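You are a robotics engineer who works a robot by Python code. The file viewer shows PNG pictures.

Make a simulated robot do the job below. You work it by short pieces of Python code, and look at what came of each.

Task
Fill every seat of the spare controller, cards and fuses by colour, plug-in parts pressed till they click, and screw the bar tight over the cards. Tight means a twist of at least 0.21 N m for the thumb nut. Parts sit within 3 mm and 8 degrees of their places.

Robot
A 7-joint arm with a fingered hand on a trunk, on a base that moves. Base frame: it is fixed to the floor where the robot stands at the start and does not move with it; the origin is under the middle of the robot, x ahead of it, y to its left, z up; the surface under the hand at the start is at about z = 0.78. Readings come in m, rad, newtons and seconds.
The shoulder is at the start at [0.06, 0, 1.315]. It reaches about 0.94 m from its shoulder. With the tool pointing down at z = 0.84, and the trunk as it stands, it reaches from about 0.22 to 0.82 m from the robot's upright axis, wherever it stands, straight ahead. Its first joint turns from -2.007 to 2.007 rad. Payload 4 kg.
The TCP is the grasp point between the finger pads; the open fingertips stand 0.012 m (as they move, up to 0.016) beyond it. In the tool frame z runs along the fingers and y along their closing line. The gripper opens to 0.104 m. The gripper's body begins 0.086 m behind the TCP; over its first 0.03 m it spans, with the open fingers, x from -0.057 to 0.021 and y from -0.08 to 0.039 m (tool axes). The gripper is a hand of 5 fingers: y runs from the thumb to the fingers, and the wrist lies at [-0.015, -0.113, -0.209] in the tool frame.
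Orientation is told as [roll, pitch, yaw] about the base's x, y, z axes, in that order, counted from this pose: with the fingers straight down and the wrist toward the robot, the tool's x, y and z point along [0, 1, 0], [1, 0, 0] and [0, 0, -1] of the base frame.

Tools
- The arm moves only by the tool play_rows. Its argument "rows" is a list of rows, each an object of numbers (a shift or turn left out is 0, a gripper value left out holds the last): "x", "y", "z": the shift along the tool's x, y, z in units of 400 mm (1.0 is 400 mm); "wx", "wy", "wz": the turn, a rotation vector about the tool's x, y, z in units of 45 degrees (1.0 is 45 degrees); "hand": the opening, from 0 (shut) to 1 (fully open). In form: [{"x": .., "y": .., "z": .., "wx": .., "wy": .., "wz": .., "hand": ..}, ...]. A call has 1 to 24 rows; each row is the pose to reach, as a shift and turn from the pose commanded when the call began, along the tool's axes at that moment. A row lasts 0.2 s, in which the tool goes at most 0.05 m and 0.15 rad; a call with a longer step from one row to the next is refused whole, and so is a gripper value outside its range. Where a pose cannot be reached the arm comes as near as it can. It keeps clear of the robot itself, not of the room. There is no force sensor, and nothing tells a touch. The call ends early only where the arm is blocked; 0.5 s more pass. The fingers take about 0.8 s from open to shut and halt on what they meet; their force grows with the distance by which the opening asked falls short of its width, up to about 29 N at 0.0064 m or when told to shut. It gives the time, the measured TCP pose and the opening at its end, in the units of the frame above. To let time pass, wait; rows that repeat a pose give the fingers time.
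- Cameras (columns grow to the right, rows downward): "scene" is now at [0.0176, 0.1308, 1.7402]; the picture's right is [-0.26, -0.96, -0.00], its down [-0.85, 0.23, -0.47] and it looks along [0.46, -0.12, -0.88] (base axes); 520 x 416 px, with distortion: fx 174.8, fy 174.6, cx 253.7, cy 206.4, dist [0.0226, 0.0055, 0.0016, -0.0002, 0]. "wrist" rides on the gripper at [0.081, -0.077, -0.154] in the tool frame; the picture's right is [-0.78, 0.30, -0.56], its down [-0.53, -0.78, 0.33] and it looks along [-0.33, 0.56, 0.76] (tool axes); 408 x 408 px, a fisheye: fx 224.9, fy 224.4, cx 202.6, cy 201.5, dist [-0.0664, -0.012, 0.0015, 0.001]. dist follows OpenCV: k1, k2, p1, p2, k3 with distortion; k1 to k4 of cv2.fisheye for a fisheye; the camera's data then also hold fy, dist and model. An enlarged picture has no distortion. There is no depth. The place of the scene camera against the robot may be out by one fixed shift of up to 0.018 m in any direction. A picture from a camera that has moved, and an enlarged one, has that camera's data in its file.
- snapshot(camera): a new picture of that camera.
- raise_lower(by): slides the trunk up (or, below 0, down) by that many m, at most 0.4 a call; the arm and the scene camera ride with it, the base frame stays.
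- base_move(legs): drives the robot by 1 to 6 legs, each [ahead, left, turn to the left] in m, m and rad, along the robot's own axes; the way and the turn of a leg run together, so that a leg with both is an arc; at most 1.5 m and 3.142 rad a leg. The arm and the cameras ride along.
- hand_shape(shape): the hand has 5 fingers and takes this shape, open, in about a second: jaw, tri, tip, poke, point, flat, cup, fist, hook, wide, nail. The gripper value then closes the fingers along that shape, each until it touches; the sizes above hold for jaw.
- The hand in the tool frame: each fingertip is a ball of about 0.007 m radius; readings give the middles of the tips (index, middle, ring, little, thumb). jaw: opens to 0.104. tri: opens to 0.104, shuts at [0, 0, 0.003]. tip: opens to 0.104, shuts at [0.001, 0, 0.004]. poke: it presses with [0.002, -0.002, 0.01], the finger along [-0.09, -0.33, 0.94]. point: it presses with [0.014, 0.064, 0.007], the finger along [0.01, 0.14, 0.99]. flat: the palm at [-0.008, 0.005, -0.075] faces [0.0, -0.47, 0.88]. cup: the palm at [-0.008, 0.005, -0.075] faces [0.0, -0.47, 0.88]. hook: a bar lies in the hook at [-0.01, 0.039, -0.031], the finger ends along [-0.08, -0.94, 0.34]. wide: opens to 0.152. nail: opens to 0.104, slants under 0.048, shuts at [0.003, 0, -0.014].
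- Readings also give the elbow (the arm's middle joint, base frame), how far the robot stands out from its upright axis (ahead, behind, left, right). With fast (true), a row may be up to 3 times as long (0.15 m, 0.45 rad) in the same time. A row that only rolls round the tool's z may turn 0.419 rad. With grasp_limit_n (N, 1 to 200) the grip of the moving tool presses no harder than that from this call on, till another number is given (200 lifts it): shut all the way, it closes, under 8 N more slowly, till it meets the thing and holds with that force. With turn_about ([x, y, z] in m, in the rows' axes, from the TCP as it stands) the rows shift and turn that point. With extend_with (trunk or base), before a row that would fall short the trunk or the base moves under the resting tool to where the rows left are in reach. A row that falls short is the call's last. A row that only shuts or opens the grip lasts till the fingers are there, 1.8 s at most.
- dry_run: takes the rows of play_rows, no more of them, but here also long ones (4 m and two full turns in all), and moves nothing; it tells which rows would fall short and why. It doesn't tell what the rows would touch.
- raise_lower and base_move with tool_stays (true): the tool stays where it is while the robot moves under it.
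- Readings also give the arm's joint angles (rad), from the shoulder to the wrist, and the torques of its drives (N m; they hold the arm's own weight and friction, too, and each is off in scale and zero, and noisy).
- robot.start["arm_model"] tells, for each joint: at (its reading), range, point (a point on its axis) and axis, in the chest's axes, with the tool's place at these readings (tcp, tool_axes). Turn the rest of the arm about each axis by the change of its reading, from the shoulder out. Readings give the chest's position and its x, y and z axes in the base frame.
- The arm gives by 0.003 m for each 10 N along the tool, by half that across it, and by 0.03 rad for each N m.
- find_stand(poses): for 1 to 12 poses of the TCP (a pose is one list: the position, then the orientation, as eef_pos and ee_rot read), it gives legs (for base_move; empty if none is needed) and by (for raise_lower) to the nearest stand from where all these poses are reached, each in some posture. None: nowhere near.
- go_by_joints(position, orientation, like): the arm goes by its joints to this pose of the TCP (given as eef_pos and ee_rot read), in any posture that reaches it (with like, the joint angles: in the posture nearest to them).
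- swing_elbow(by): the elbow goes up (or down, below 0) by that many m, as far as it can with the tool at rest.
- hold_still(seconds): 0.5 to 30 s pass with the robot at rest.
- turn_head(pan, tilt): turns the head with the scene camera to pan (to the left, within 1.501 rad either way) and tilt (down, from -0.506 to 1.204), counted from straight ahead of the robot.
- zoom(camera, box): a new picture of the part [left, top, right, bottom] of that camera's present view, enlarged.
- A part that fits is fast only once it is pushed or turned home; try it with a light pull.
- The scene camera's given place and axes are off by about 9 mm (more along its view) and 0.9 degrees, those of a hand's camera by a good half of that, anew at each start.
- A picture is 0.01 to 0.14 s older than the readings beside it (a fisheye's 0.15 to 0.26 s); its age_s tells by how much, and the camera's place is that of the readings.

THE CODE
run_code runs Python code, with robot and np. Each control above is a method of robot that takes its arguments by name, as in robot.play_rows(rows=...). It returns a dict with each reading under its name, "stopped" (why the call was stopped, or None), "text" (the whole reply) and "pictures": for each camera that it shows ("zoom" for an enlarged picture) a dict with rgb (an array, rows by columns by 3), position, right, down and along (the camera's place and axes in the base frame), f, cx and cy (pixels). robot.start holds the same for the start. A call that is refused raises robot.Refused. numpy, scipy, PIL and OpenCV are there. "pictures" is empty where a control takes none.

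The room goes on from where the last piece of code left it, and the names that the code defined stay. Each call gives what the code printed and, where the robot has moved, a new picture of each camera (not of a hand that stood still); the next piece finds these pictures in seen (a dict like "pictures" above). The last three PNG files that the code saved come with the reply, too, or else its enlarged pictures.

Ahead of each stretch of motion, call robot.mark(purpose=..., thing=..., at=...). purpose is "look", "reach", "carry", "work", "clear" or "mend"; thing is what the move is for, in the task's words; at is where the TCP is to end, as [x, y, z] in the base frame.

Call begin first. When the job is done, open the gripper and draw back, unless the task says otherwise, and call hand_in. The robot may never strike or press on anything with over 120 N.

Request:
begin()

```text
The code runs in /workdir/runs/start0.
time: 0.0
eef_pos: [0.3134, -0.3299, 1.0668]
ee_rot: [0.001, 0.0, 0.0]
finger_gap: 0.1036
shape: jaw
fingertips: [[0.005, 0.0578, 0.0034], [-0.011, 0.0592, 0.0038], [-0.0287, 0.0594, 0.0005], [-0.0433, 0.0569, -0.0192], [-0.0003, -0.0593, 0.0022]]
joint angles: [1.18, 0.667, -0.009, 2.018, -1.829, -0.62, 0.785]
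joint torques: [0.12, -13.14, 0.69, -5.62, 0.22, -0.62, -0.21]
elbow: [0.144, -0.1986, 1.5919]
trunk travel left (down, up): [-0.895, 0.095]
robot x, y, heading: [-0.0018, -0.0016, 0.005]
stands out: [0.389, 0.276, 0.276, 0.404]
chest position: [0.0014, -0.0007, 1.3148]
chest axes: [[1.0, 0.0, -0.0006], [0.0, 1.0, 0.0007], [0.0006, -0.0007, 1.0]]
head pan, tilt: [-0.265, 1.077]
at 0 s; pictures: scene, wrist
```

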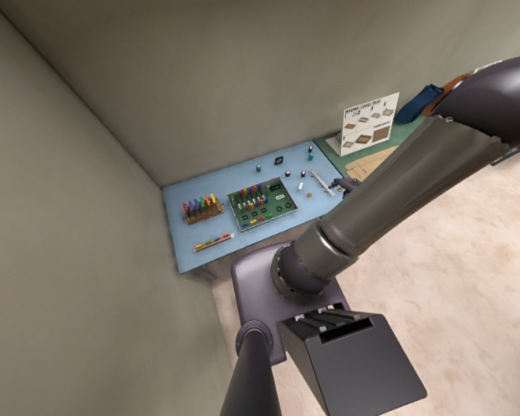

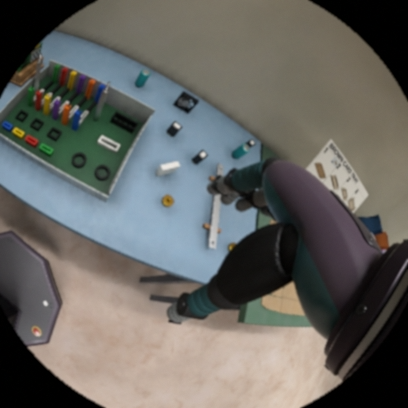

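```python
import numpy as np, cv2, json
from PIL import Image
print(robot.start.keys())
print(robot.start['arm_model'])
for k,v in robot.start['pictures'].items():
    print(k,{a:b for a,b in v.items() if a!='rgb'})
r=robot.zoom(camera='scene',box=[160,130,360,290])
print({a:b for a,b in r['pictures']['zoom'].items() if a!='rgb'}, r['pictures']['zoom']['rgb'].shape)
r=robot.zoom(camera='scene',box=[220,165,306,235])
r=robot.zoom(camera='scene',box=[170,185,256,255])
```

```text
dict_keys(['stopped', 'text', 'time', 'eef_pos', 'ee_rot', 'finger_gap', 'shape', 'fingertips', 'joint angles', 'joint torques', 'elbow', 'trunk travel left (down, up)', 'robot x, y, heading', 'stands out', 'chest position', 'chest axes', 'head pan, tilt', 'pictures', 'arm_model'])
{'at': [1.17967, 0.66724, -0.0082, 2.01673, -1.82998, -0.62029, 0.78575], 'range': [[-1.95477, 1.95477], [-0.31416, 2.70526], [-2.56563, 2.56563], [0.03491, 2.6529], [-2.86234, 2.86234], [-2.00713, 2.00713], [-3.00197, 3.00197]], 'point': [[0.0592, 0.0009, -0.0999], [0.0592, 0.0009, 0.0001], [0.0839, -0.0591, 0.0827], [0.1416, -0.1991, 0.2753], [0.1597, -0.2452, 0.1748], [0.1983, -0.3433, -0.0386], [0.2405, -0.3433, -0.0945]], 'axis': [[0.0006, -0.0007, -1.0], [0.9245, 0.3813, 0.0003], [0.2355, -0.5715, 0.7861], [0.9269, 0.3752, -0.0048], [0.1621, -0.4119, -0.8967], [-0.5647, 0.7065, -0.4266], [0.6023, -0.0006, -0.7983]], 'slides': [False, False, False, False, False, False, False], 'tcp': [0.3119, -0.3284, -0.2477], 'tool_axes': [[0.0, 1.0, -0.0008], [1.0, 0.0, 0.0006], [0.0006, -0.0008, -1.0]]}
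scene {'position': array([0.0176, 0.1308, 1.7402]), 'right': array([-2.629e-01, -9.648e-01, -5.000e-04]), 'down': array([-0.8501,  0.2319, -0.4729]), 'along': array([ 0.4564, -0.1239, -0.8811]), 'f': 174.8, 'cx': 253.7, 'cy': 206.4, 'fy': 174.6, 'dist': array([ 0.0226,  0.0055,  0.0016, -0.0002,  0.    ]), 'model': 'radial', 'age_s': 0.109}
wrist {'position': array([ 0.2367, -0.247 ,  1.2208]), 'right': array([ 0.2963, -0.7768,  0.5557]), 'down': array([-0.7774, -0.5341, -0.3321]), 'along': array([ 0.5548, -0.3336, -0.7621]), 'f': 224.9, 'cx': 202.6, 'cy': 201.5, 'fy': 224.4, 'dist': array([-0.0664, -0.012 ,  0.0015,  0.001 ]), 'model': 'fisheye', 'age_s': 0.21}
{'position': array([0.0176, 0.1308, 1.7402]), 'right': array([-2.629e-01, -9.648e-01, -5.000e-04]), 'down': array([-0.8501,  0.2319, -0.4729]), 'along': array([ 0.4564, -0.1239, -0.8811]), 'f': 457.8, 'cx': 243.8, 'cy': 199.6, 'age_s': 0.109} (417, 520, 3)
at 0 s; pictures: 002_zoom.png, 003_zoom.png, 004_zoom.png
```

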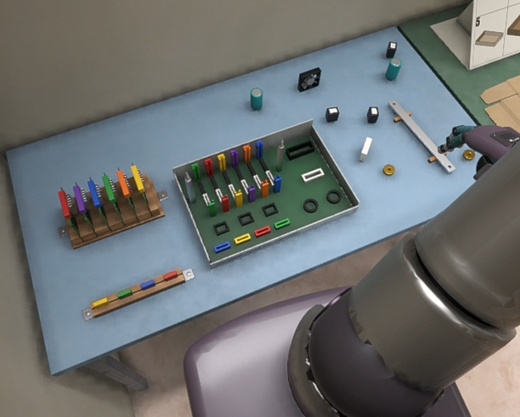

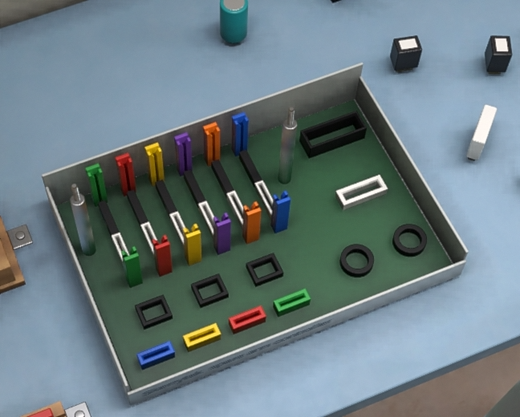

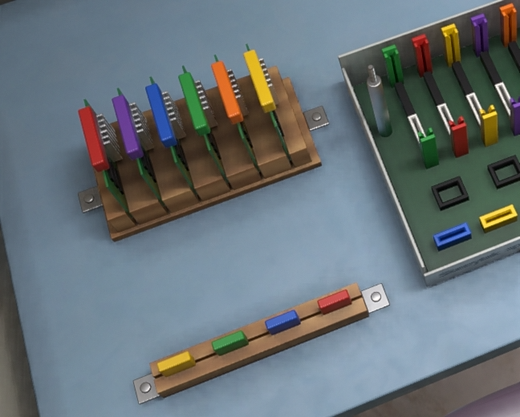

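```python
r=robot.zoom(camera='scene',box=[280,135,366,205])
r=robot.zoom(camera='scene',box=[240,135,326,205])
r=robot.zoom(camera='wrist',box=[120,60,280,270])
```

```text
at 0 s; pictures: 005_zoom.png, 006_zoom.png, 007_zoom.png
```

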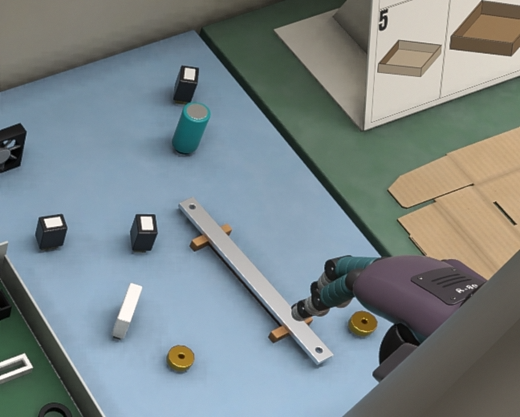

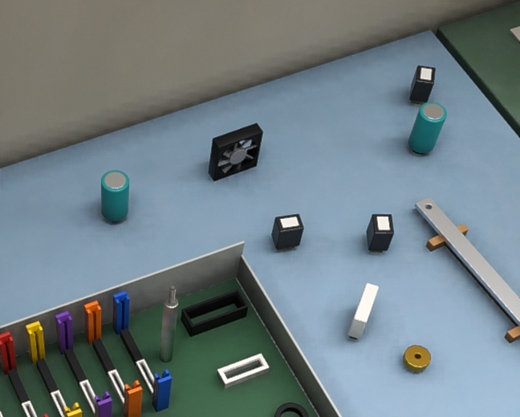

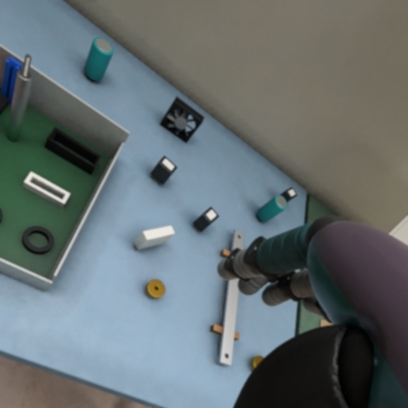

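```python
r=robot.zoom(camera='wrist',box=[0,50,160,210])
r=robot.zoom(camera='wrist',box=[150,80,220,150])
r=robot.zoom(camera='wrist',box=[145,140,215,210])
```

```text
at 0 s; pictures: 008_zoom.png, 009_zoom.png, 010_zoom.png
```

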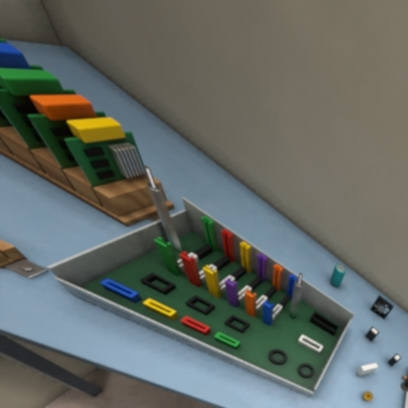

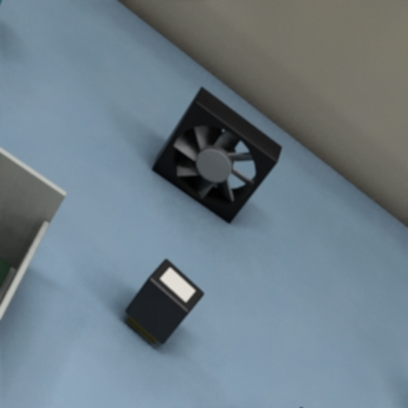

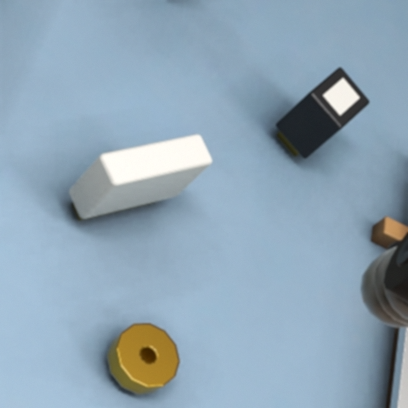

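```python
import time, os, pickle
print(os.getcwd(), os.listdir('.'))
from scipy.spatial.transform import Rotation as Rot
from scipy.optimize import least_squares
np.set_printoptions(precision=4,suppress=True,linewidth=150)
R0=np.array([[0,1,0],[1,0,0],[0,0,-1.]]).T
def rpy2R(r): return Rot.from_euler('xyz',r).as_matrix()@R0
def R2rpy(R): return Rot.from_matrix(R@R0.T).as_euler('xyz')
def camR(p): return np.array([p['right'],p['down'],p['along']]).T
def ray(p,u,v):
    d=camR(p)@np.array([(u-p['cx'])/p['f'],(v-p['cy'])/p.get('fy',p['f']),1.]); return np.array(p['position']),d/np.linalg.norm(d)
def onz(p,u,v,z):
    o,d=ray(p,u,v); return o+d*(z-o[2])/d[2]
def tri(rays):
    A=np.zeros((3,3));b=np.zeros(3)
    for o,d in rays:
        M=np.eye(3)-np.outer(d,d);A+=M;b+=M@o
    X=np.linalg.solve(A,b)
    return X,[np.linalg.norm(np.cross(X-o,d)) for o,d in rays]
def Z(cam,box): return robot.zoom(camera=cam,box=box)['pictures']['zoom']
zb=Z('scene',[220,165,306,235]); zl=Z('scene',[170,185,256,255]); zr=Z('scene',[280,135,366,205]); zm=Z('scene',[240,135,326,205])
w1=Z('wrist',[145,140,215,210]); w2=Z('wrist',[150,80,220,150]); w3=Z('wrist',[120,60,280,270])
for z in (zb,zl,zr,zm,w1,w2,w3): print({a:b for a,b in z.items() if a!='rgb'},z['rgb'].shape)
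print('nut',tri([ray(zr,180,355),ray(w1,149,355)]))
print('relay',tri([ray(zr,146,222),ray(w1,342,96)]))
print('relay',tri([ray(zr,53,222),ray(w2,178,283)]))
print('fan hub',tri([ray(zm,238,157),ray(w2,213,164)]))
print('stud',tri([ray(zb,292,109),ray(w3,28,58)]))
print('barhole',tri([ray(zr,318,350),ray(w3,227,356)]))
print(robot.start['text'])
```

```text
/workdir/runs/start0 ['now.json', '.link', '.new', '.mark', '.shown', 'printed.txt', 'pics']
{'position': array([0.0176, 0.1308, 1.7402]), 'right': array([-0.2629, -0.9648, -0.0005]), 'down': array([-0.8501,  0.2319, -0.4729]), 'along': array([ 0.4564, -0.1239, -0.8811]), 'f': 1041.5, 'cx': 204.9, 'cy': 246.7, 'age_s': 0.109} (417, 520, 3)
{'position': array([0.0176, 0.1308, 1.7402]), 'right': array([-0.2629, -0.9648, -0.0005]), 'down': array([-0.8501,  0.2319, -0.4729]), 'along': array([ 0.4564, -0.1239, -0.8811]), 'f': 1042.7, 'cx': 501.4, 'cy': 127.8, 'age_s': 0.109} (417, 520, 3)
{'position': array([0.0176, 0.1308, 1.7402]), 'right': array([-0.2629, -0.9648, -0.0005]), 'down': array([-0.8501,  0.2319, -0.4729]), 'along': array([ 0.4564, -0.1239, -0.8811]), 'f': 1043.9, 'cx': -150.4, 'cy': 425.5, 'age_s': 0.109} (417, 520, 3)
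{'position': array([0.0176, 0.1308, 1.7402]), 'right': array([-0.2629, -0.9648, -0.0005]), 'down': array([-0.8501,  0.2319, -0.4729]), 'along': array([ 0.4564, -0.1239, -0.8811]), 'f': 1043.9, 'cx': 85.9, 'cy': 425.5, 'age_s': 0.109} (417, 520, 3)
{'position': array([ 0.2367, -0.247 ,  1.2208]), 'right': array([ 0.2963, -0.7768,  0.5557]), 'down': array([-0.7774, -0.5341, -0.3321]), 'along': array([ 0.5548, -0.3336, -0.7621]), 'f': 1239.5, 'cx': 337.1, 'cy': 359.9, 'age_s': 0.21} (408, 408, 3)
{'position': array([ 0.2367, -0.247 ,  1.2208]), 'right': array([ 0.2963, -0.7768,  0.5557]), 'down': array([-0.7774, -0.5341, -0.3321]), 'along': array([ 0.5548, -0.3336, -0.7621]), 'f': 1019.4, 'cx': 298.5, 'cy': 647.4, 'age_s': 0.21} (408, 408, 3)
{'position': array([ 0.2367, -0.247 ,  1.2208]), 'right': array([ 0.2963, -0.7768,  0.5557]), 'down': array([-0.7774, -0.5341, -0.3321]), 'along': array([ 0.5548, -0.3336, -0.7621]), 'f': 351.3, 'cx': 209.9, 'cy': 289.3, 'age_s': 0.21} (408, 408, 3)
nut (array([ 0.4803, -0.3484,  0.8232]), [np.float64(0.002069485316754867), np.float64(0.0020694853167549146)])
relay (array([ 0.642 , -0.3737,  0.8367]), [np.float64(0.0028645842413668075), np.float64(0.002864584241366881)])
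relay (array([ 0.6675, -0.2753,  0.8397]), [np.float64(0.0016714928897471816), np.float64(0.0016714928897472324)])
fan hub (array([ 0.7808, -0.2571,  0.828 ]), [np.float64(0.0015369104437762836), np.float64(0.0015369104437762439)])
stud (array([ 0.5563, -0.1009,  0.9315]), [np.float64(0.0013172971691863035), np.float64(0.0013172971691863024)])
barhole (array([ 0.4324, -0.4655,  0.8558]), [np.float64(0.0028988214322925895), np.float64(0.002898821432292702)])
time: 0.0
eef_pos: [0.3134, -0.3299, 1.0668]
ee_rot: [0.001, 0.0, 0.0]
finger_gap: 0.1036
shape: jaw
fingertips: [[0.005, 0.0578, 0.0034], [-0.011, 0.0592, 0.0038], [-0.0287, 0.0594, 0.0005], [-0.0433, 0.0569, -0.0192], [-0.0003, -0.0593, 0.0022]]
joint angles: [1.18, 0.667, -0.009, 2.018, -1.829, -0.62, 0.785]
joint torques: [0.12, -13.14, 0.69, -5.62, 0.22, -0.62, -0.21]
elbow: [0.144, -0.1986, 1.5919]
trunk travel left (down, up): [-0.895, 0.095]
robot x, y, heading: [-0.0018, -0.0016, 0.005]
stands out: [0.389, 0.276, 0.276, 0.404]
chest position: [0.0014, -0.0007, 1.3148]
chest axes: [[1.0, 0.0, -0.0006], [0.0, 1.0, 0.0007], [0.0006, -0.0007, 1.0]]
head pan, tilt: [-0.265, 1.077]
at 0 s; pictures: 015_zoom.png, 016_zoom.png, 017_zoom.png
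```

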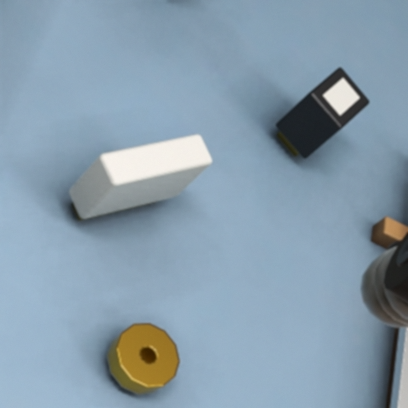

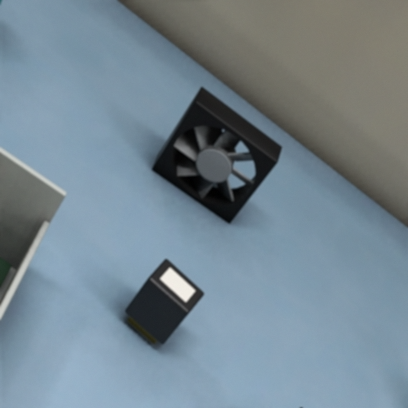

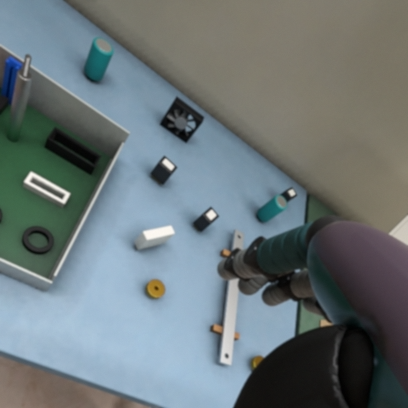

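```python
def proj(p,X):
    X=np.atleast_2d(X); c=(X-np.array(p['position']))@camR(p)
    return np.stack([p['f']*c[:,0]/c[:,2]+p['cx'],p.get('fy',p['f'])*c[:,1]/c[:,2]+p['cy']],1)
def ortho(pics,z,xr,yr,res):
    xs=np.arange(xr[1],xr[0],-res); ys=np.arange(yr[1],yr[0],-res)
    G=np.stack(np.meshgrid(xs,ys,indexing='ij'),-1); P=np.concatenate([G.reshape(-1,2),np.full((G.shape[0]*G.shape[1],1),z)],1)
    out=np.zeros((len(xs),len(ys),3),np.uint8)
    for p in pics:
        uv=proj(p,P).reshape(len(xs),len(ys),2).astype(np.float32)
        h,w=p['rgb'].shape[:2]
        m=(uv[...,0]>=0)&(uv[...,0]<w-1)&(uv[...,1]>=0)&(uv[...,1]<h-1)
        im=cv2.remap(np.ascontiguousarray(p['rgb']),uv[...,0],uv[...,1],cv2.INTER_CUBIC)
        out[m]=im[m]
    return out
def grid(im,xr,yr,res,step):
    im=im.copy()
    for x in np.arange(np.ceil(xr[0]/step)*step,xr[1],step):
        r=int(round((xr[1]-x)/res)); cv2.line(im,(0,r),(12,r),(255,255,0),1); cv2.putText(im,'%.3f'%x,(14,r+4),0,0.4,(255,255,0),1)
    for y in np.arange(np.ceil(yr[0]/step)*step,yr[1],step):
        c=int(round((yr[1]-y)/res)); cv2.line(im,(c,0),(c,12),(255,255,0),1); cv2.putText(im,'%.3f'%y,(c-18,24),0,0.4,(255,255,0),1)
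    return im
def save(im,n): Image.fromarray(im).save(n)
zall=Z('scene',[150,125,370,295])
im=ortho([zall,zl,zr,zm,zb],0.78,(0.25,0.95),(-0.65,0.6),0.001)
save(grid(im,(0.25,0.95),(-0.65,0.6),0.001,0.1),'o.png')
```

```text
at 0 s; pictures: o.png
```

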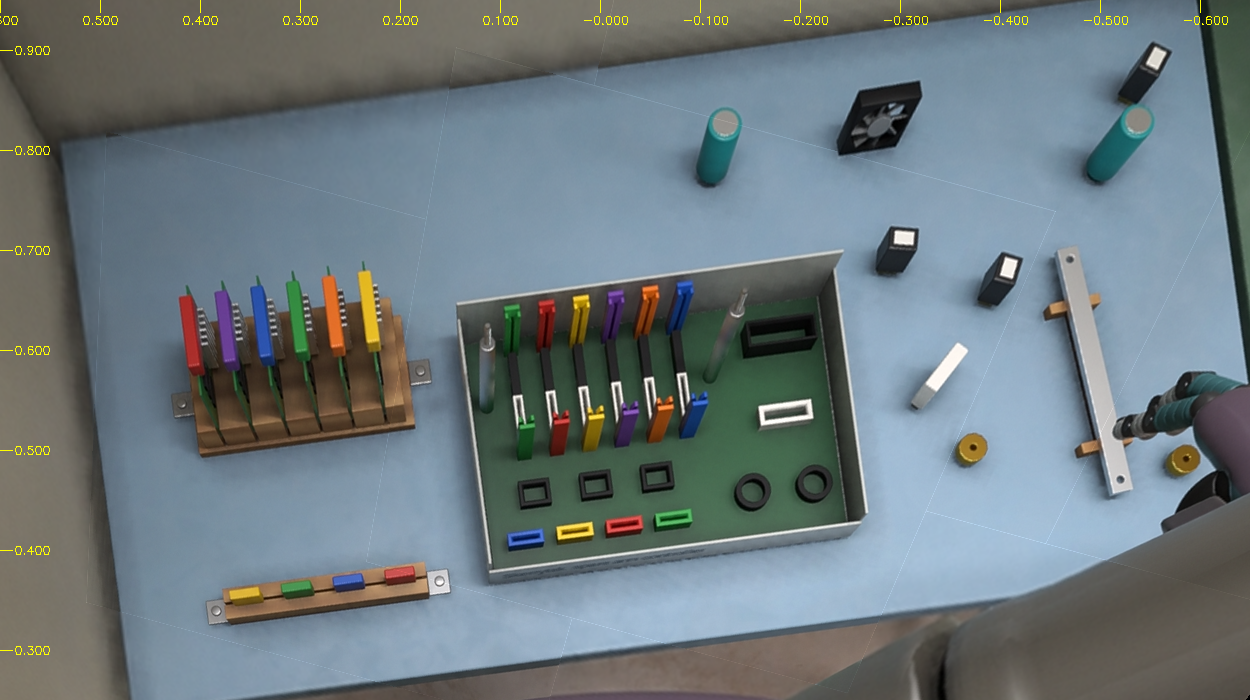

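```python
w0=robot.start['pictures']['wrist']
save(cv2.resize(w0['rgb'],None,fx=2.5,fy=2.5,interpolation=cv2.INTER_CUBIC),'w0.png')
s0=robot.start['pictures']['scene']
save(cv2.resize(s0['rgb'][120:380,130:400],None,fx=3.5,fy=3.5,interpolation=cv2.INTER_CUBIC),'s0.png')
Y=0.13
poses=[[0.85,-0.53,0.81,0,0,0],[0.77,-0.5,0.83,0,0,0],[0.57,0.39,0.88,0,0,Y+1.57],[0.57,0.39,0.97,0,0,Y+1.57],[0.35,0.35,0.81,0,0,Y],[0.41,0.07,0.81,0,0,Y],[0.46,-0.15,0.83,0,0,Y],[0.56,-0.08,0.88,0,0,Y+1.57],[0.48,-0.57,0.79,0,0,0]]
r=robot.find_stand(poses=poses); print(r['text'])
```

```text
legs: [[0.3, -0.15, 0.0]]
by: 0.0
at 0 s; pictures: scene, wrist, w0.png, s0.png
```

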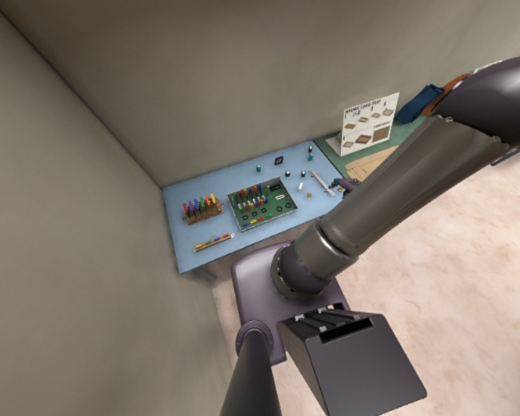

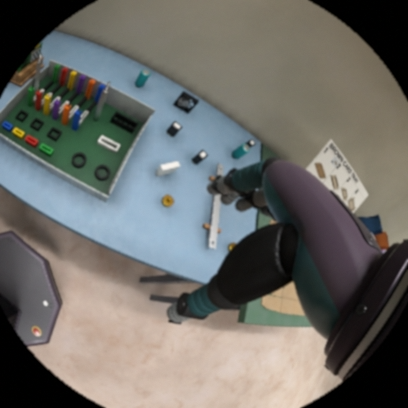

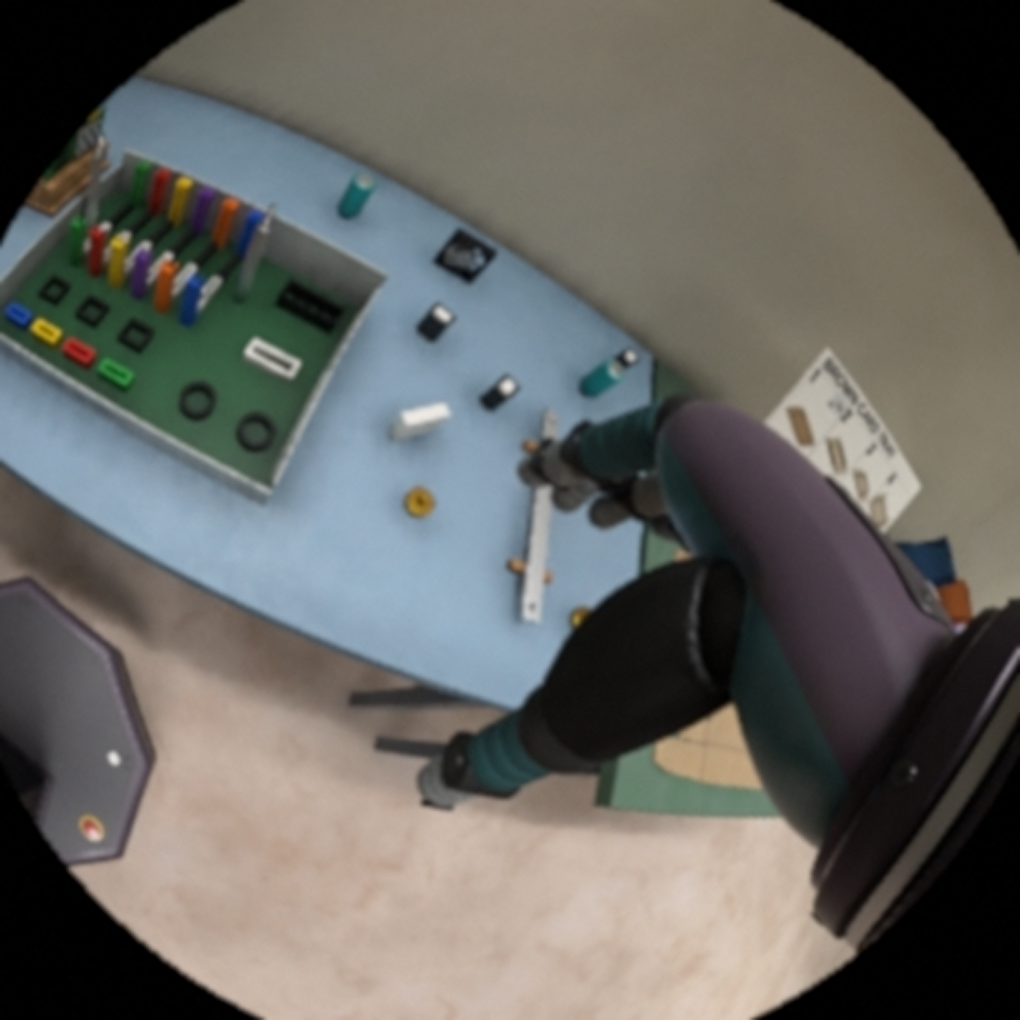

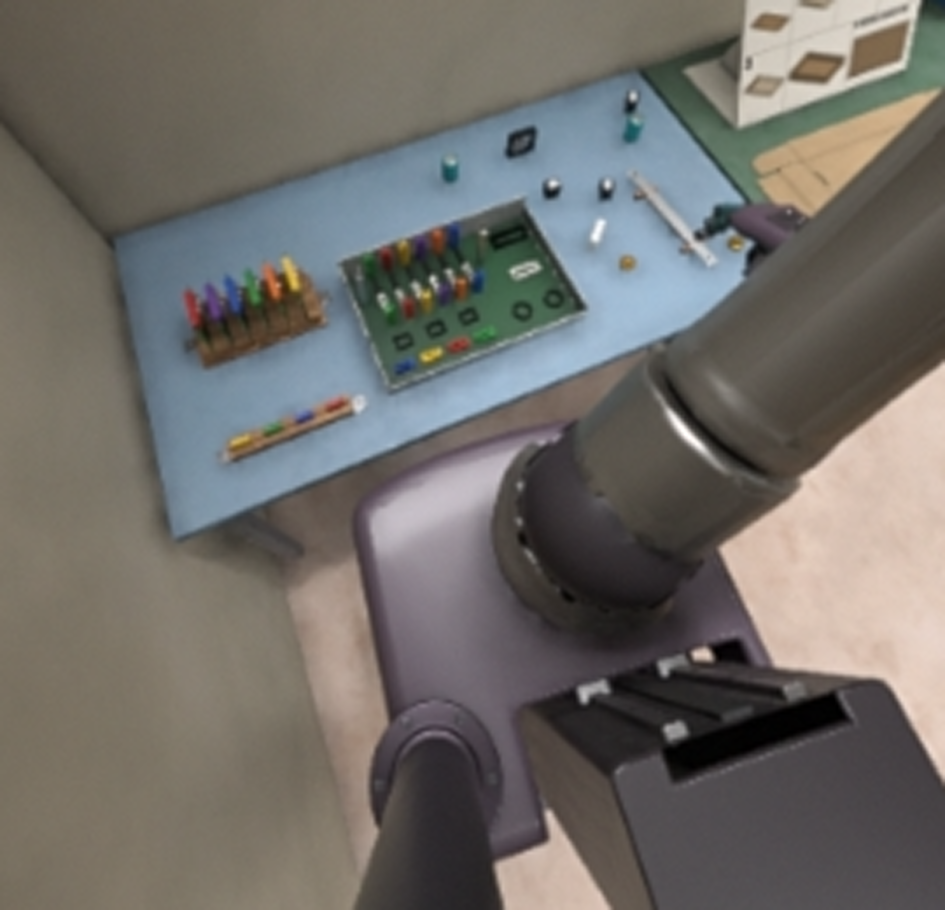

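```python
AM=robot.start['arm_model']
q0=np.array(AM['at']); QR=np.array(AM['range']); AP=np.array(AM['point']); AX=np.array(AM['axis']); AX/=np.linalg.norm(AX,axis=1)[:,None]
T0=np.array(AM['tcp']); TA=np.array(AM['tool_axes']).T
def fk(q,full=False):
    R=np.eye(3);t=np.zeros(3);pts=[];axs=[]
    for i in range(7):
        pts.append(R@AP[i]+t);axs.append(R@AX[i])
        Ri=Rot.from_rotvec(AX[i]*(q[i]-q0[i])).as_matrix()
        t=R@(AP[i]-Ri@AP[i])+t; R=R@Ri
    p=R@T0+t;Rt=R@TA
    return (p,Rt,np.array(pts),np.array(axs)) if full else (p,Rt)
def ik(p,R,q,it=100):
    q=np.array(q,float)
    for k in range(it):
        pp,RR,pts,axs=fk(q,True)
        e=np.r_[p-pp,0.3*Rot.from_matrix(R@RR.T).as_rotvec()]
        if np.linalg.norm(e)<2e-4: return q,0
        J=np.r_[np.cross(axs,pp-pts).T,0.3*axs.T]
        w=np.clip(np.minimum(q-QR[:,0],QR[:,1]-q)/0.3,0.02,1)
        dq=(w[:,None]*J.T)@np.linalg.solve((J*w)@J.T+1e-4*np.eye(6),e)
        dq*=min(1,0.25/np.abs(dq).max()); q=np.clip(q+dq,QR[:,0],QR[:,1])
    return q,np.linalg.norm(e)
for B in ([0.13,-0.16,1.315],[0.15,-0.18,1.27]):
    B=np.array(B); print(B)
    for name,P in dict(frelay=[0.85,-0.53,0.81],fcap=[0.77,-0.5,0.83],red=[0.57,0.39,0.88],fuse=[0.35,0.35,0.81],fseatL=[0.41,0.07,0.81],fseatR=[0.43,-0.07,0.81],cseat=[0.46,-0.15,0.83],slotR=[0.56,-0.08,0.88],studL=[0.54,0.115,0.89],studR=[0.57,-0.11,0.89],nut=[0.48,-0.57,0.79]).items():
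        P=np.array(P)-B; az=np.arctan2(P[1],P[0]-0.06)
        qq=q0.copy(); qq[0]=-az+0.3
        qs,e=ik(P,rpy2R([0,0,az]),qq)
        res=[]
        for s in (-1,1):
            q=qs.copy(); y=az
            while abs(y-az)<3.2:
                q2,e2=ik(P,rpy2R([0,0,y+s*0.1]),q,30)
                if e2>0: break
                q=q2;y+=s*0.1
            res.append(y)
        print(name,'az %.2f'%az,'e %.3f'%e,np.round(res,2),np.round(qs,2))
```

```text
[ 0.13  -0.16   1.315]
frelay az -0.51 e 0.010 [-0.51 -0.51] [ 0.5   2.   -1.43  0.07 -1.6  -0.48  3.  ]
fcap az -0.53 e 0.000 [-1.83  0.47] [ 0.57  1.56  0.03  0.94 -0.75 -0.    0.7 ]
red az 0.97 e 0.000 [-0.53  2.27] [-0.92  1.41  0.02  1.09 -0.83 -0.01  0.79]
fuse az 1.27 e 0.000 [-1.43  3.67] [-1.33  1.44 -0.12  1.49 -0.16 -0.44  0.26]
fseatL az 0.81 e 0.000 [-2.39  4.01] [-0.69  1.51  0.03  2.06 -0.06 -1.07 -0.08]
fseatR az 0.36 e 0.000 [-2.84  3.56] [-0.16  1.61  0.05  2.16 -0.09 -1.26 -0.16]
cseat az 0.04 e 0.000 [-3.16  3.24] [ 0.13  1.52  0.04  2.2  -0.07 -1.22 -0.13]
slotR az 0.21 e 0.000 [-2.99  3.41] [-0.21  1.23 -0.05  2.1  -0.07 -0.83  0.06]
studL az 0.67 e 0.000 [-2.53  3.87] [-0.73  1.18 -0.11  1.94 -0.12 -0.63  0.17]
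studR az 0.13 e 0.000 [-3.07  3.33] [-0.14  1.19 -0.06  2.11 -0.08 -0.8   0.08]
nut az -0.96 e 0.000 [-4.06  2.24] [ 0.91  1.49 -0.09  1.54 -0.1  -0.53  0.17]
[ 0.15 -0.18  1.27]
frelay az -0.50 e 0.000 [-1.4  0.1] [ 0.74  1.73  0.71  0.62 -1.29  0.37  0.57]
fcap az -0.52 e 0.000 [-2.22  0.88] [ 0.5   1.39 -0.08  1.18 -0.64 -0.1   0.68]
red az 1.01 e 0.000 [-0.59  2.31] [-0.89  1.32  0.16  1.14 -1.12  0.09  0.96]
fuse az 1.31 e 0.000 [0.61 3.81] [-1.4   1.33 -0.15  1.54 -0.23 -0.39  0.34]
fseatL az 0.90 e 0.000 [-2.3  4.1] [-0.81  1.36  0.01  2.17 -0.05 -1.04 -0.04]
fseatR az 0.46 e 0.000 [-2.74  3.66] [-0.27  1.5   0.04  2.3  -0.09 -1.3  -0.15]
cseat az 0.12 e 0.000 [-3.08  3.32] [ 0.05  1.42  0.03  2.35 -0.08 -1.27 -0.12]
slotR az 0.28 e 0.000 [-2.92  3.48] [-0.29  1.08 -0.07  2.22 -0.09 -0.82  0.08]
studL az 0.73 e 0.000 [-2.47  3.93] [-0.81  1.05 -0.14  2.02 -0.16 -0.58  0.22]
studR az 0.19 e 0.000 [-3.01  3.39] [-0.22  1.05 -0.08  2.24 -0.09 -0.79  0.1 ]
nut az -0.97 e 0.000 [-4.17  2.23] [ 0.91  1.35 -0.1   1.74 -0.1  -0.59  0.17]
at 0 s; pictures: none, as the robot has not moved
```

```python
VIEWS={}
ST=dict(robot.start)
def fisheye_px(p,X):
    c=(np.atleast_2d(X)-np.array(p['position']))@camR(p)
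    if p.get('model')=='fisheye':
        r=np.hypot(c[:,0],c[:,1]); th=np.arctan2(r,c[:,2]); k=p['dist']
        td=th*(1+k[0]*th**2+k[1]*th**4+k[2]*th**6+k[3]*th**8)
        return np.stack([p['f']*td*c[:,0]/r+p['cx'],p['fy']*td*c[:,1]/r+p['cy']],1)
    x=c[:,0]/c[:,2];y=c[:,1]/c[:,2];r2=x*x+y*y;k=p['dist'];s=1+k[0]*r2+k[1]*r2*r2
    return np.stack([p['f']*(x*s+2*k[2]*x*y+k[3]*(r2+2*x*x))+p['cx'],p['fy']*(y*s+k[2]*(r2+2*y*y)+2*k[3]*x*y)+p['cy']],1)
def tiles(cam,box,step=60,size=68):
    out=[]
    W,H=(408,408) if cam=='wrist' else (520,416)
    sx,sy=(size,size) if cam=='wrist' else (size*1.25,size)
    for v in np.arange(box[1],box[3]-(size-step),step):
        for u in np.arange(box[0],box[2]-(size-step),step*sx/sy):
            u2=min(u,W-sx);v2=min(v,H-sy)
            try: out.append(Z(cam,[float(u2),float(v2),float(u2+sx),float(v2+sy)]))
            except robot.Refused as e: print('ref',u,v,e)
    return out
t=time.time()
VIEWS['w0']=dict(cam='wrist',full=w0,tiles=tiles('wrist',[10,50,280,260]),st={k:v for k,v in ST.items() if k!='pictures'})
VIEWS['s0']=dict(cam='scene',full=s0,tiles=tiles('scene',[170,135,360,260]),st={k:v for k,v in ST.items() if k!='pictures'})
print(time.time()-t,len(VIEWS['w0']['tiles']),[round(p['f']) for p in VIEWS['w0']['tiles']])
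robot.mark(purpose='reach',thing='plug-in parts',at=[0.443,-0.5,1.067])
ST=robot.base_move(legs=[[0.13,-0.17,0]]); print(ST['text'])
```

```text
13.635316371917725 20 [242, 604, 810, 853, 673, 468, 881, 1150, 1184, 984, 593, 1008, 1273, 1301, 1104, 453, 866, 1128, 1160, 970]
time: 2.1
eef_pos: [0.4434, -0.5033, 1.0663]
ee_rot: [0.001, 0.004, -0.003]
finger_gap: 0.1036
shape: jaw
fingertips: [[0.005, 0.0578, 0.0034], [-0.011, 0.0592, 0.0038], [-0.0287, 0.0594, 0.0005], [-0.0433, 0.0569, -0.0192], [-0.0003, -0.0593, 0.0022]]
joint angles: [1.178, 0.667, -0.009, 2.016, -1.831, -0.621, 0.789]
joint torques: [0.16, -13.21, 0.69, -5.24, 0.25, -0.6, -0.26]
elbow: [0.2746, -0.3735, 1.59]
trunk travel left (down, up): [-0.895, 0.095]
robot x, y, heading: [0.1288, -0.1713, -0.005]
stands out: [0.389, 0.276, 0.276, 0.405]
chest position: [0.132, -0.1723, 1.3151]
chest axes: [[1.0, -0.003, -0.0008], [0.003, 1.0, 0.0009], [0.0008, -0.0009, 1.0]]
head pan, tilt: [-0.265, 1.077]
at 2 s; pictures: scene, wrist, 044_zoom.png, 045_zoom.png, 046_zoom.png
```

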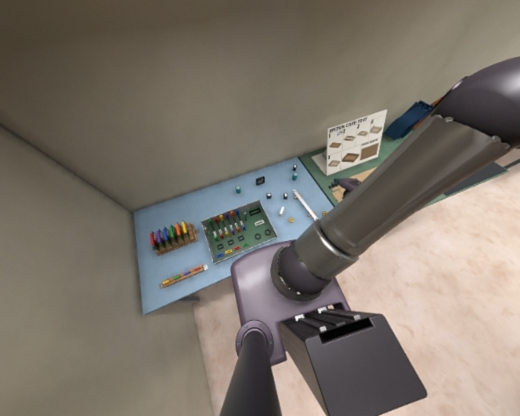

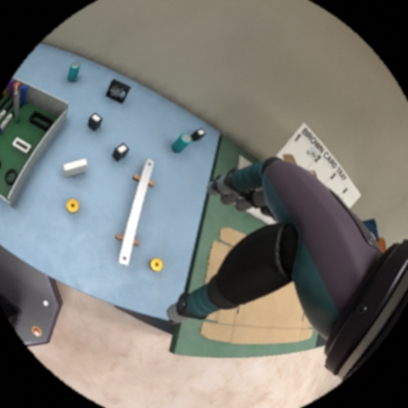

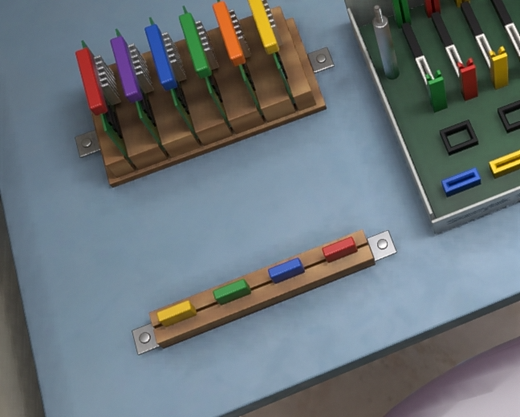

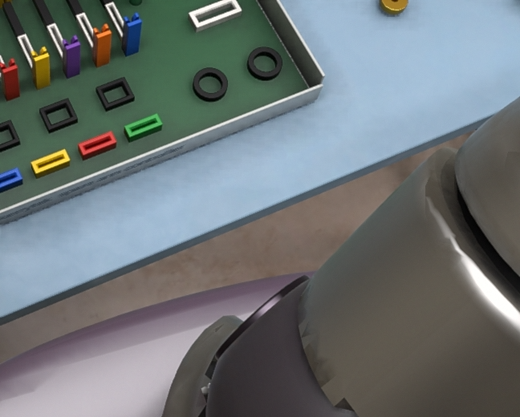

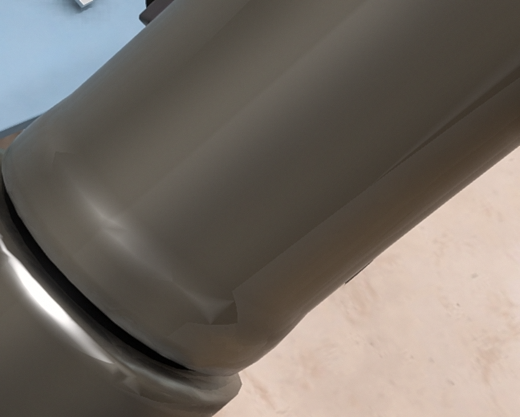

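```python
def stt(): return {k:v for k,v in ST.items() if k!='pictures'}
VIEWS['w1']=dict(cam='wrist',full=seen['wrist'],tiles=tiles('wrist',[10,50,230,290]),st=stt())
VIEWS['s1']=dict(cam='scene',full=seen['scene'],tiles=tiles('scene',[140,155,340,290]),st=stt())
def vpose(V):
    if 'R' in V: return V['C'],V['R']
    return np.array(V['full']['position'],float),Rot.from_matrix(camR(V['full'])).as_matrix()
def sample(V,D):
    # D: (...,3) ray directions in camera frame -> colours from best tile
    sh=D.shape[:-1]; D=D.reshape(-1,3); n=len(D)
    out=np.zeros((n,3),np.float32); best=np.zeros(n)
    p=dict(V['full']); p.update(position=np.zeros(3),right=[1,0,0],down=[0,1,0],along=[0,0,1])
    def rm(img,uv):
        m=len(uv); W=1024; pad=(-m)%W
        U=np.r_[uv,np.zeros((pad,2))].astype(np.float32).reshape(-1,W,2)
        return cv2.remap(np.ascontiguousarray(img),U[...,0],U[...,1],cv2.INTER_CUBIC,borderMode=cv2.BORDER_REPLICATE).reshape(-1,3)[:m]
    uvs=[]
    idx=np.full(n,-1)
    for i,t in enumerate(V['tiles']):
        h,w=t['rgb'].shape[:2]
        u=t['f']*D[:,0]/D[:,2]+t['cx']; v=t['f']*D[:,1]/D[:,2]+t['cy']
        mg=np.minimum(np.minimum(u,w-1-u),np.minimum(v,h-1-v))
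        sc=np.where((mg>1)&(D[:,2]>0),t['f']*(1+np.minimum(mg,30)/200),0)
        m=sc>best; idx[m]=i; best[m]=sc[m]
    for i in np.unique(idx):
        m=idx==i; d=D[m]
        if i<0: out[m]=rm(V['full']['rgb'],fisheye_px(p,d))
        else:
            t=V['tiles'][i]; out[m]=rm(t['rgb'],np.stack([t['f']*d[:,0]/d[:,2]+t['cx'],t['f']*d[:,1]/d[:,2]+t['cy']],1))
    return out.reshape(*sh,3)
def vcam(V,X,span,n=800,up=(0,0,1),asp=1.0):
    C,R=vpose(V); a=np.array(X)-C; d=np.linalg.norm(a); a/=d
    r=np.cross(a,up); r/=np.linalg.norm(r); dn=np.cross(a,r)
    Rv=np.array([r,dn,a]).T; f=n*d/span; h=int(n*asp)
    u,v=np.meshgrid(np.arange(n),np.arange(h))
    D=np.stack([(u-n/2)/f,(v-h/2)/f,np.ones_like(u,float)],-1)@(R.T@Rv).T
    return dict(rgb=np.clip(sample(V,D),0,255).astype(np.uint8),position=C,right=r,down=dn,along=a,f=f,cx=n/2,cy=h/2,Rc=R.T@Rv,V=V)
a=vcam(VIEWS['s1'],[0.52,-0.05,0.8],0.45,1100,up=(1,0.13,0),asp=0.8); save(a['rgb'],'a.png')
b=vcam(VIEWS['s1'],[0.5,0.29,0.8],0.45,1100,up=(0,0,1),asp=0.8); save(b['rgb'],'b.png')
c=vcam(VIEWS['w1'],[0.64,-0.38,0.8],0.55,1100,up=(0,0,1),asp=0.9); save(c['rgb'],'c.png')
```

```text
at 2 s; pictures: a.png, b.png, c.png
```

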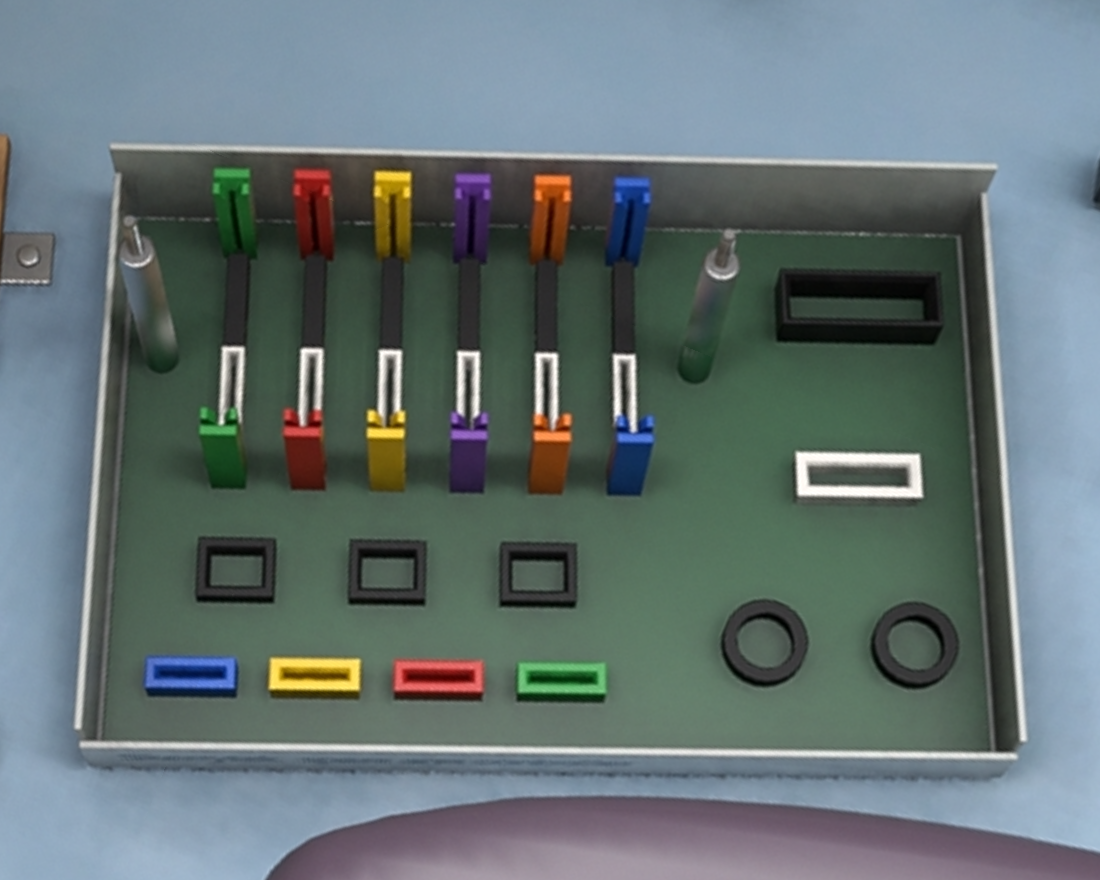

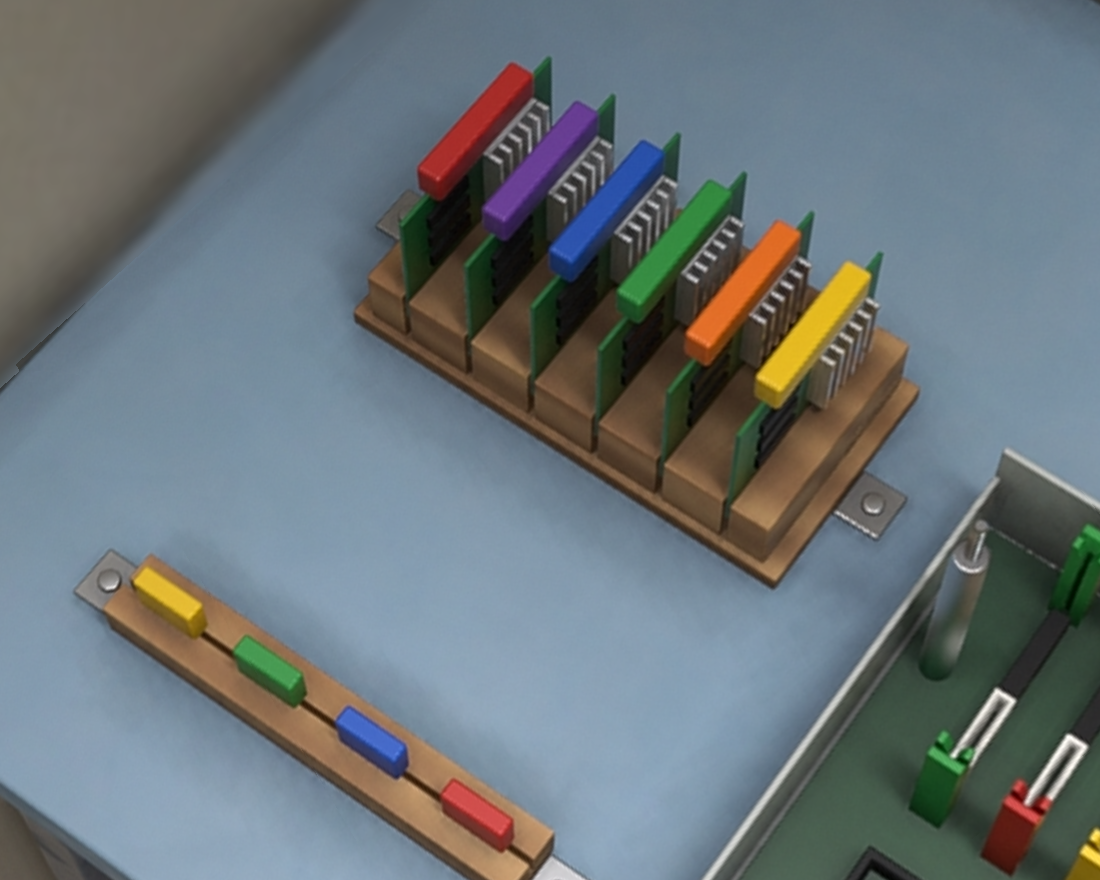

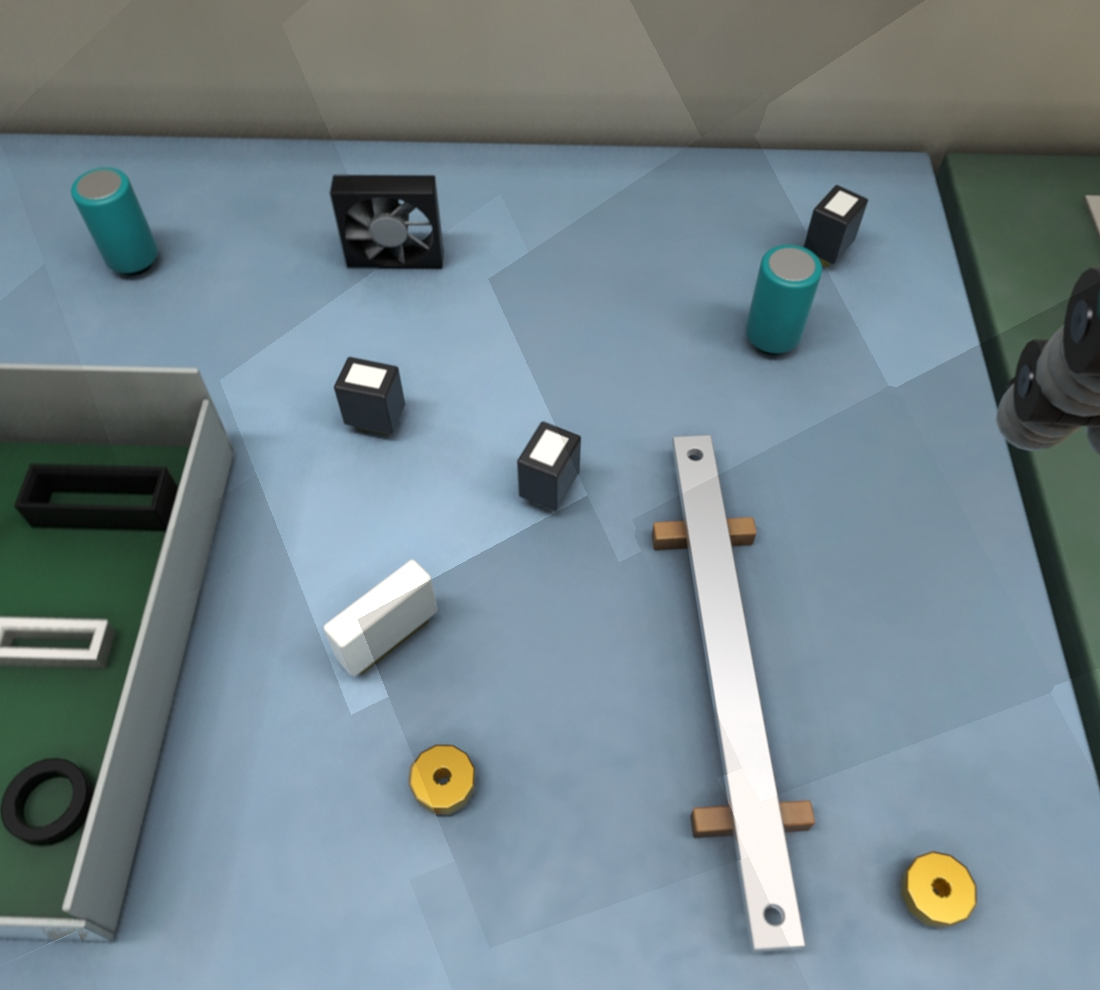

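```python
def normtiles(V):
    p=dict(V['full']); p.update(position=np.zeros(3),right=[1,0,0],down=[0,1,0],along=[0,0,1])
    F=cv2.GaussianBlur(V['full']['rgb'].astype(np.float32),(0,0),2)
    for t in V['tiles']:
        if t.get('norm'): continue
        h,w=t['rgb'].shape[:2]
        u,v=np.meshgrid(np.arange(20,w-20,8),np.arange(20,h-20,8))
        D=np.stack([(u-t['cx'])/t['f'],(v-t['cy'])/t['f'],np.ones_like(u,float)],-1).reshape(-1,3)+1e-9
        uv=fisheye_px(p,D).astype(np.float32)
        a=cv2.remap(F,uv[None,:,0],uv[None,:,1],cv2.INTER_LINEAR)[0]
        b=cv2.GaussianBlur(t['rgb'].astype(np.float32),(0,0),10)[v.ravel(),u.ravel()]
        m=(a.mean(1)>25)&(b.mean(1)>25)&(b.max(1)<245)
        g=np.median(a[m]/np.maximum(b[m],1),0) if m.sum()>20 else 1
        t['rgb']=np.clip(t['rgb']*g,0,255).astype(np.uint8); t['norm']=True
for V in VIEWS.values(): normtiles(V)
a=vcam(VIEWS['w0'],[0.5,-0.05,0.81],0.36,1100,asp=0.8); save(a['rgb'],'a.png')
b=vcam(VIEWS['w0'],[0.62,-0.33,0.8],0.30,1100,asp=1.0); save(b['rgb'],'b.png')
c=vcam(VIEWS['s1'],[0.66,-0.36,0.8],0.55,1100,asp=0.9); save(c['rgb'],'c.png')
```

```text
at 2 s; pictures: a.png, b.png, c.png
```

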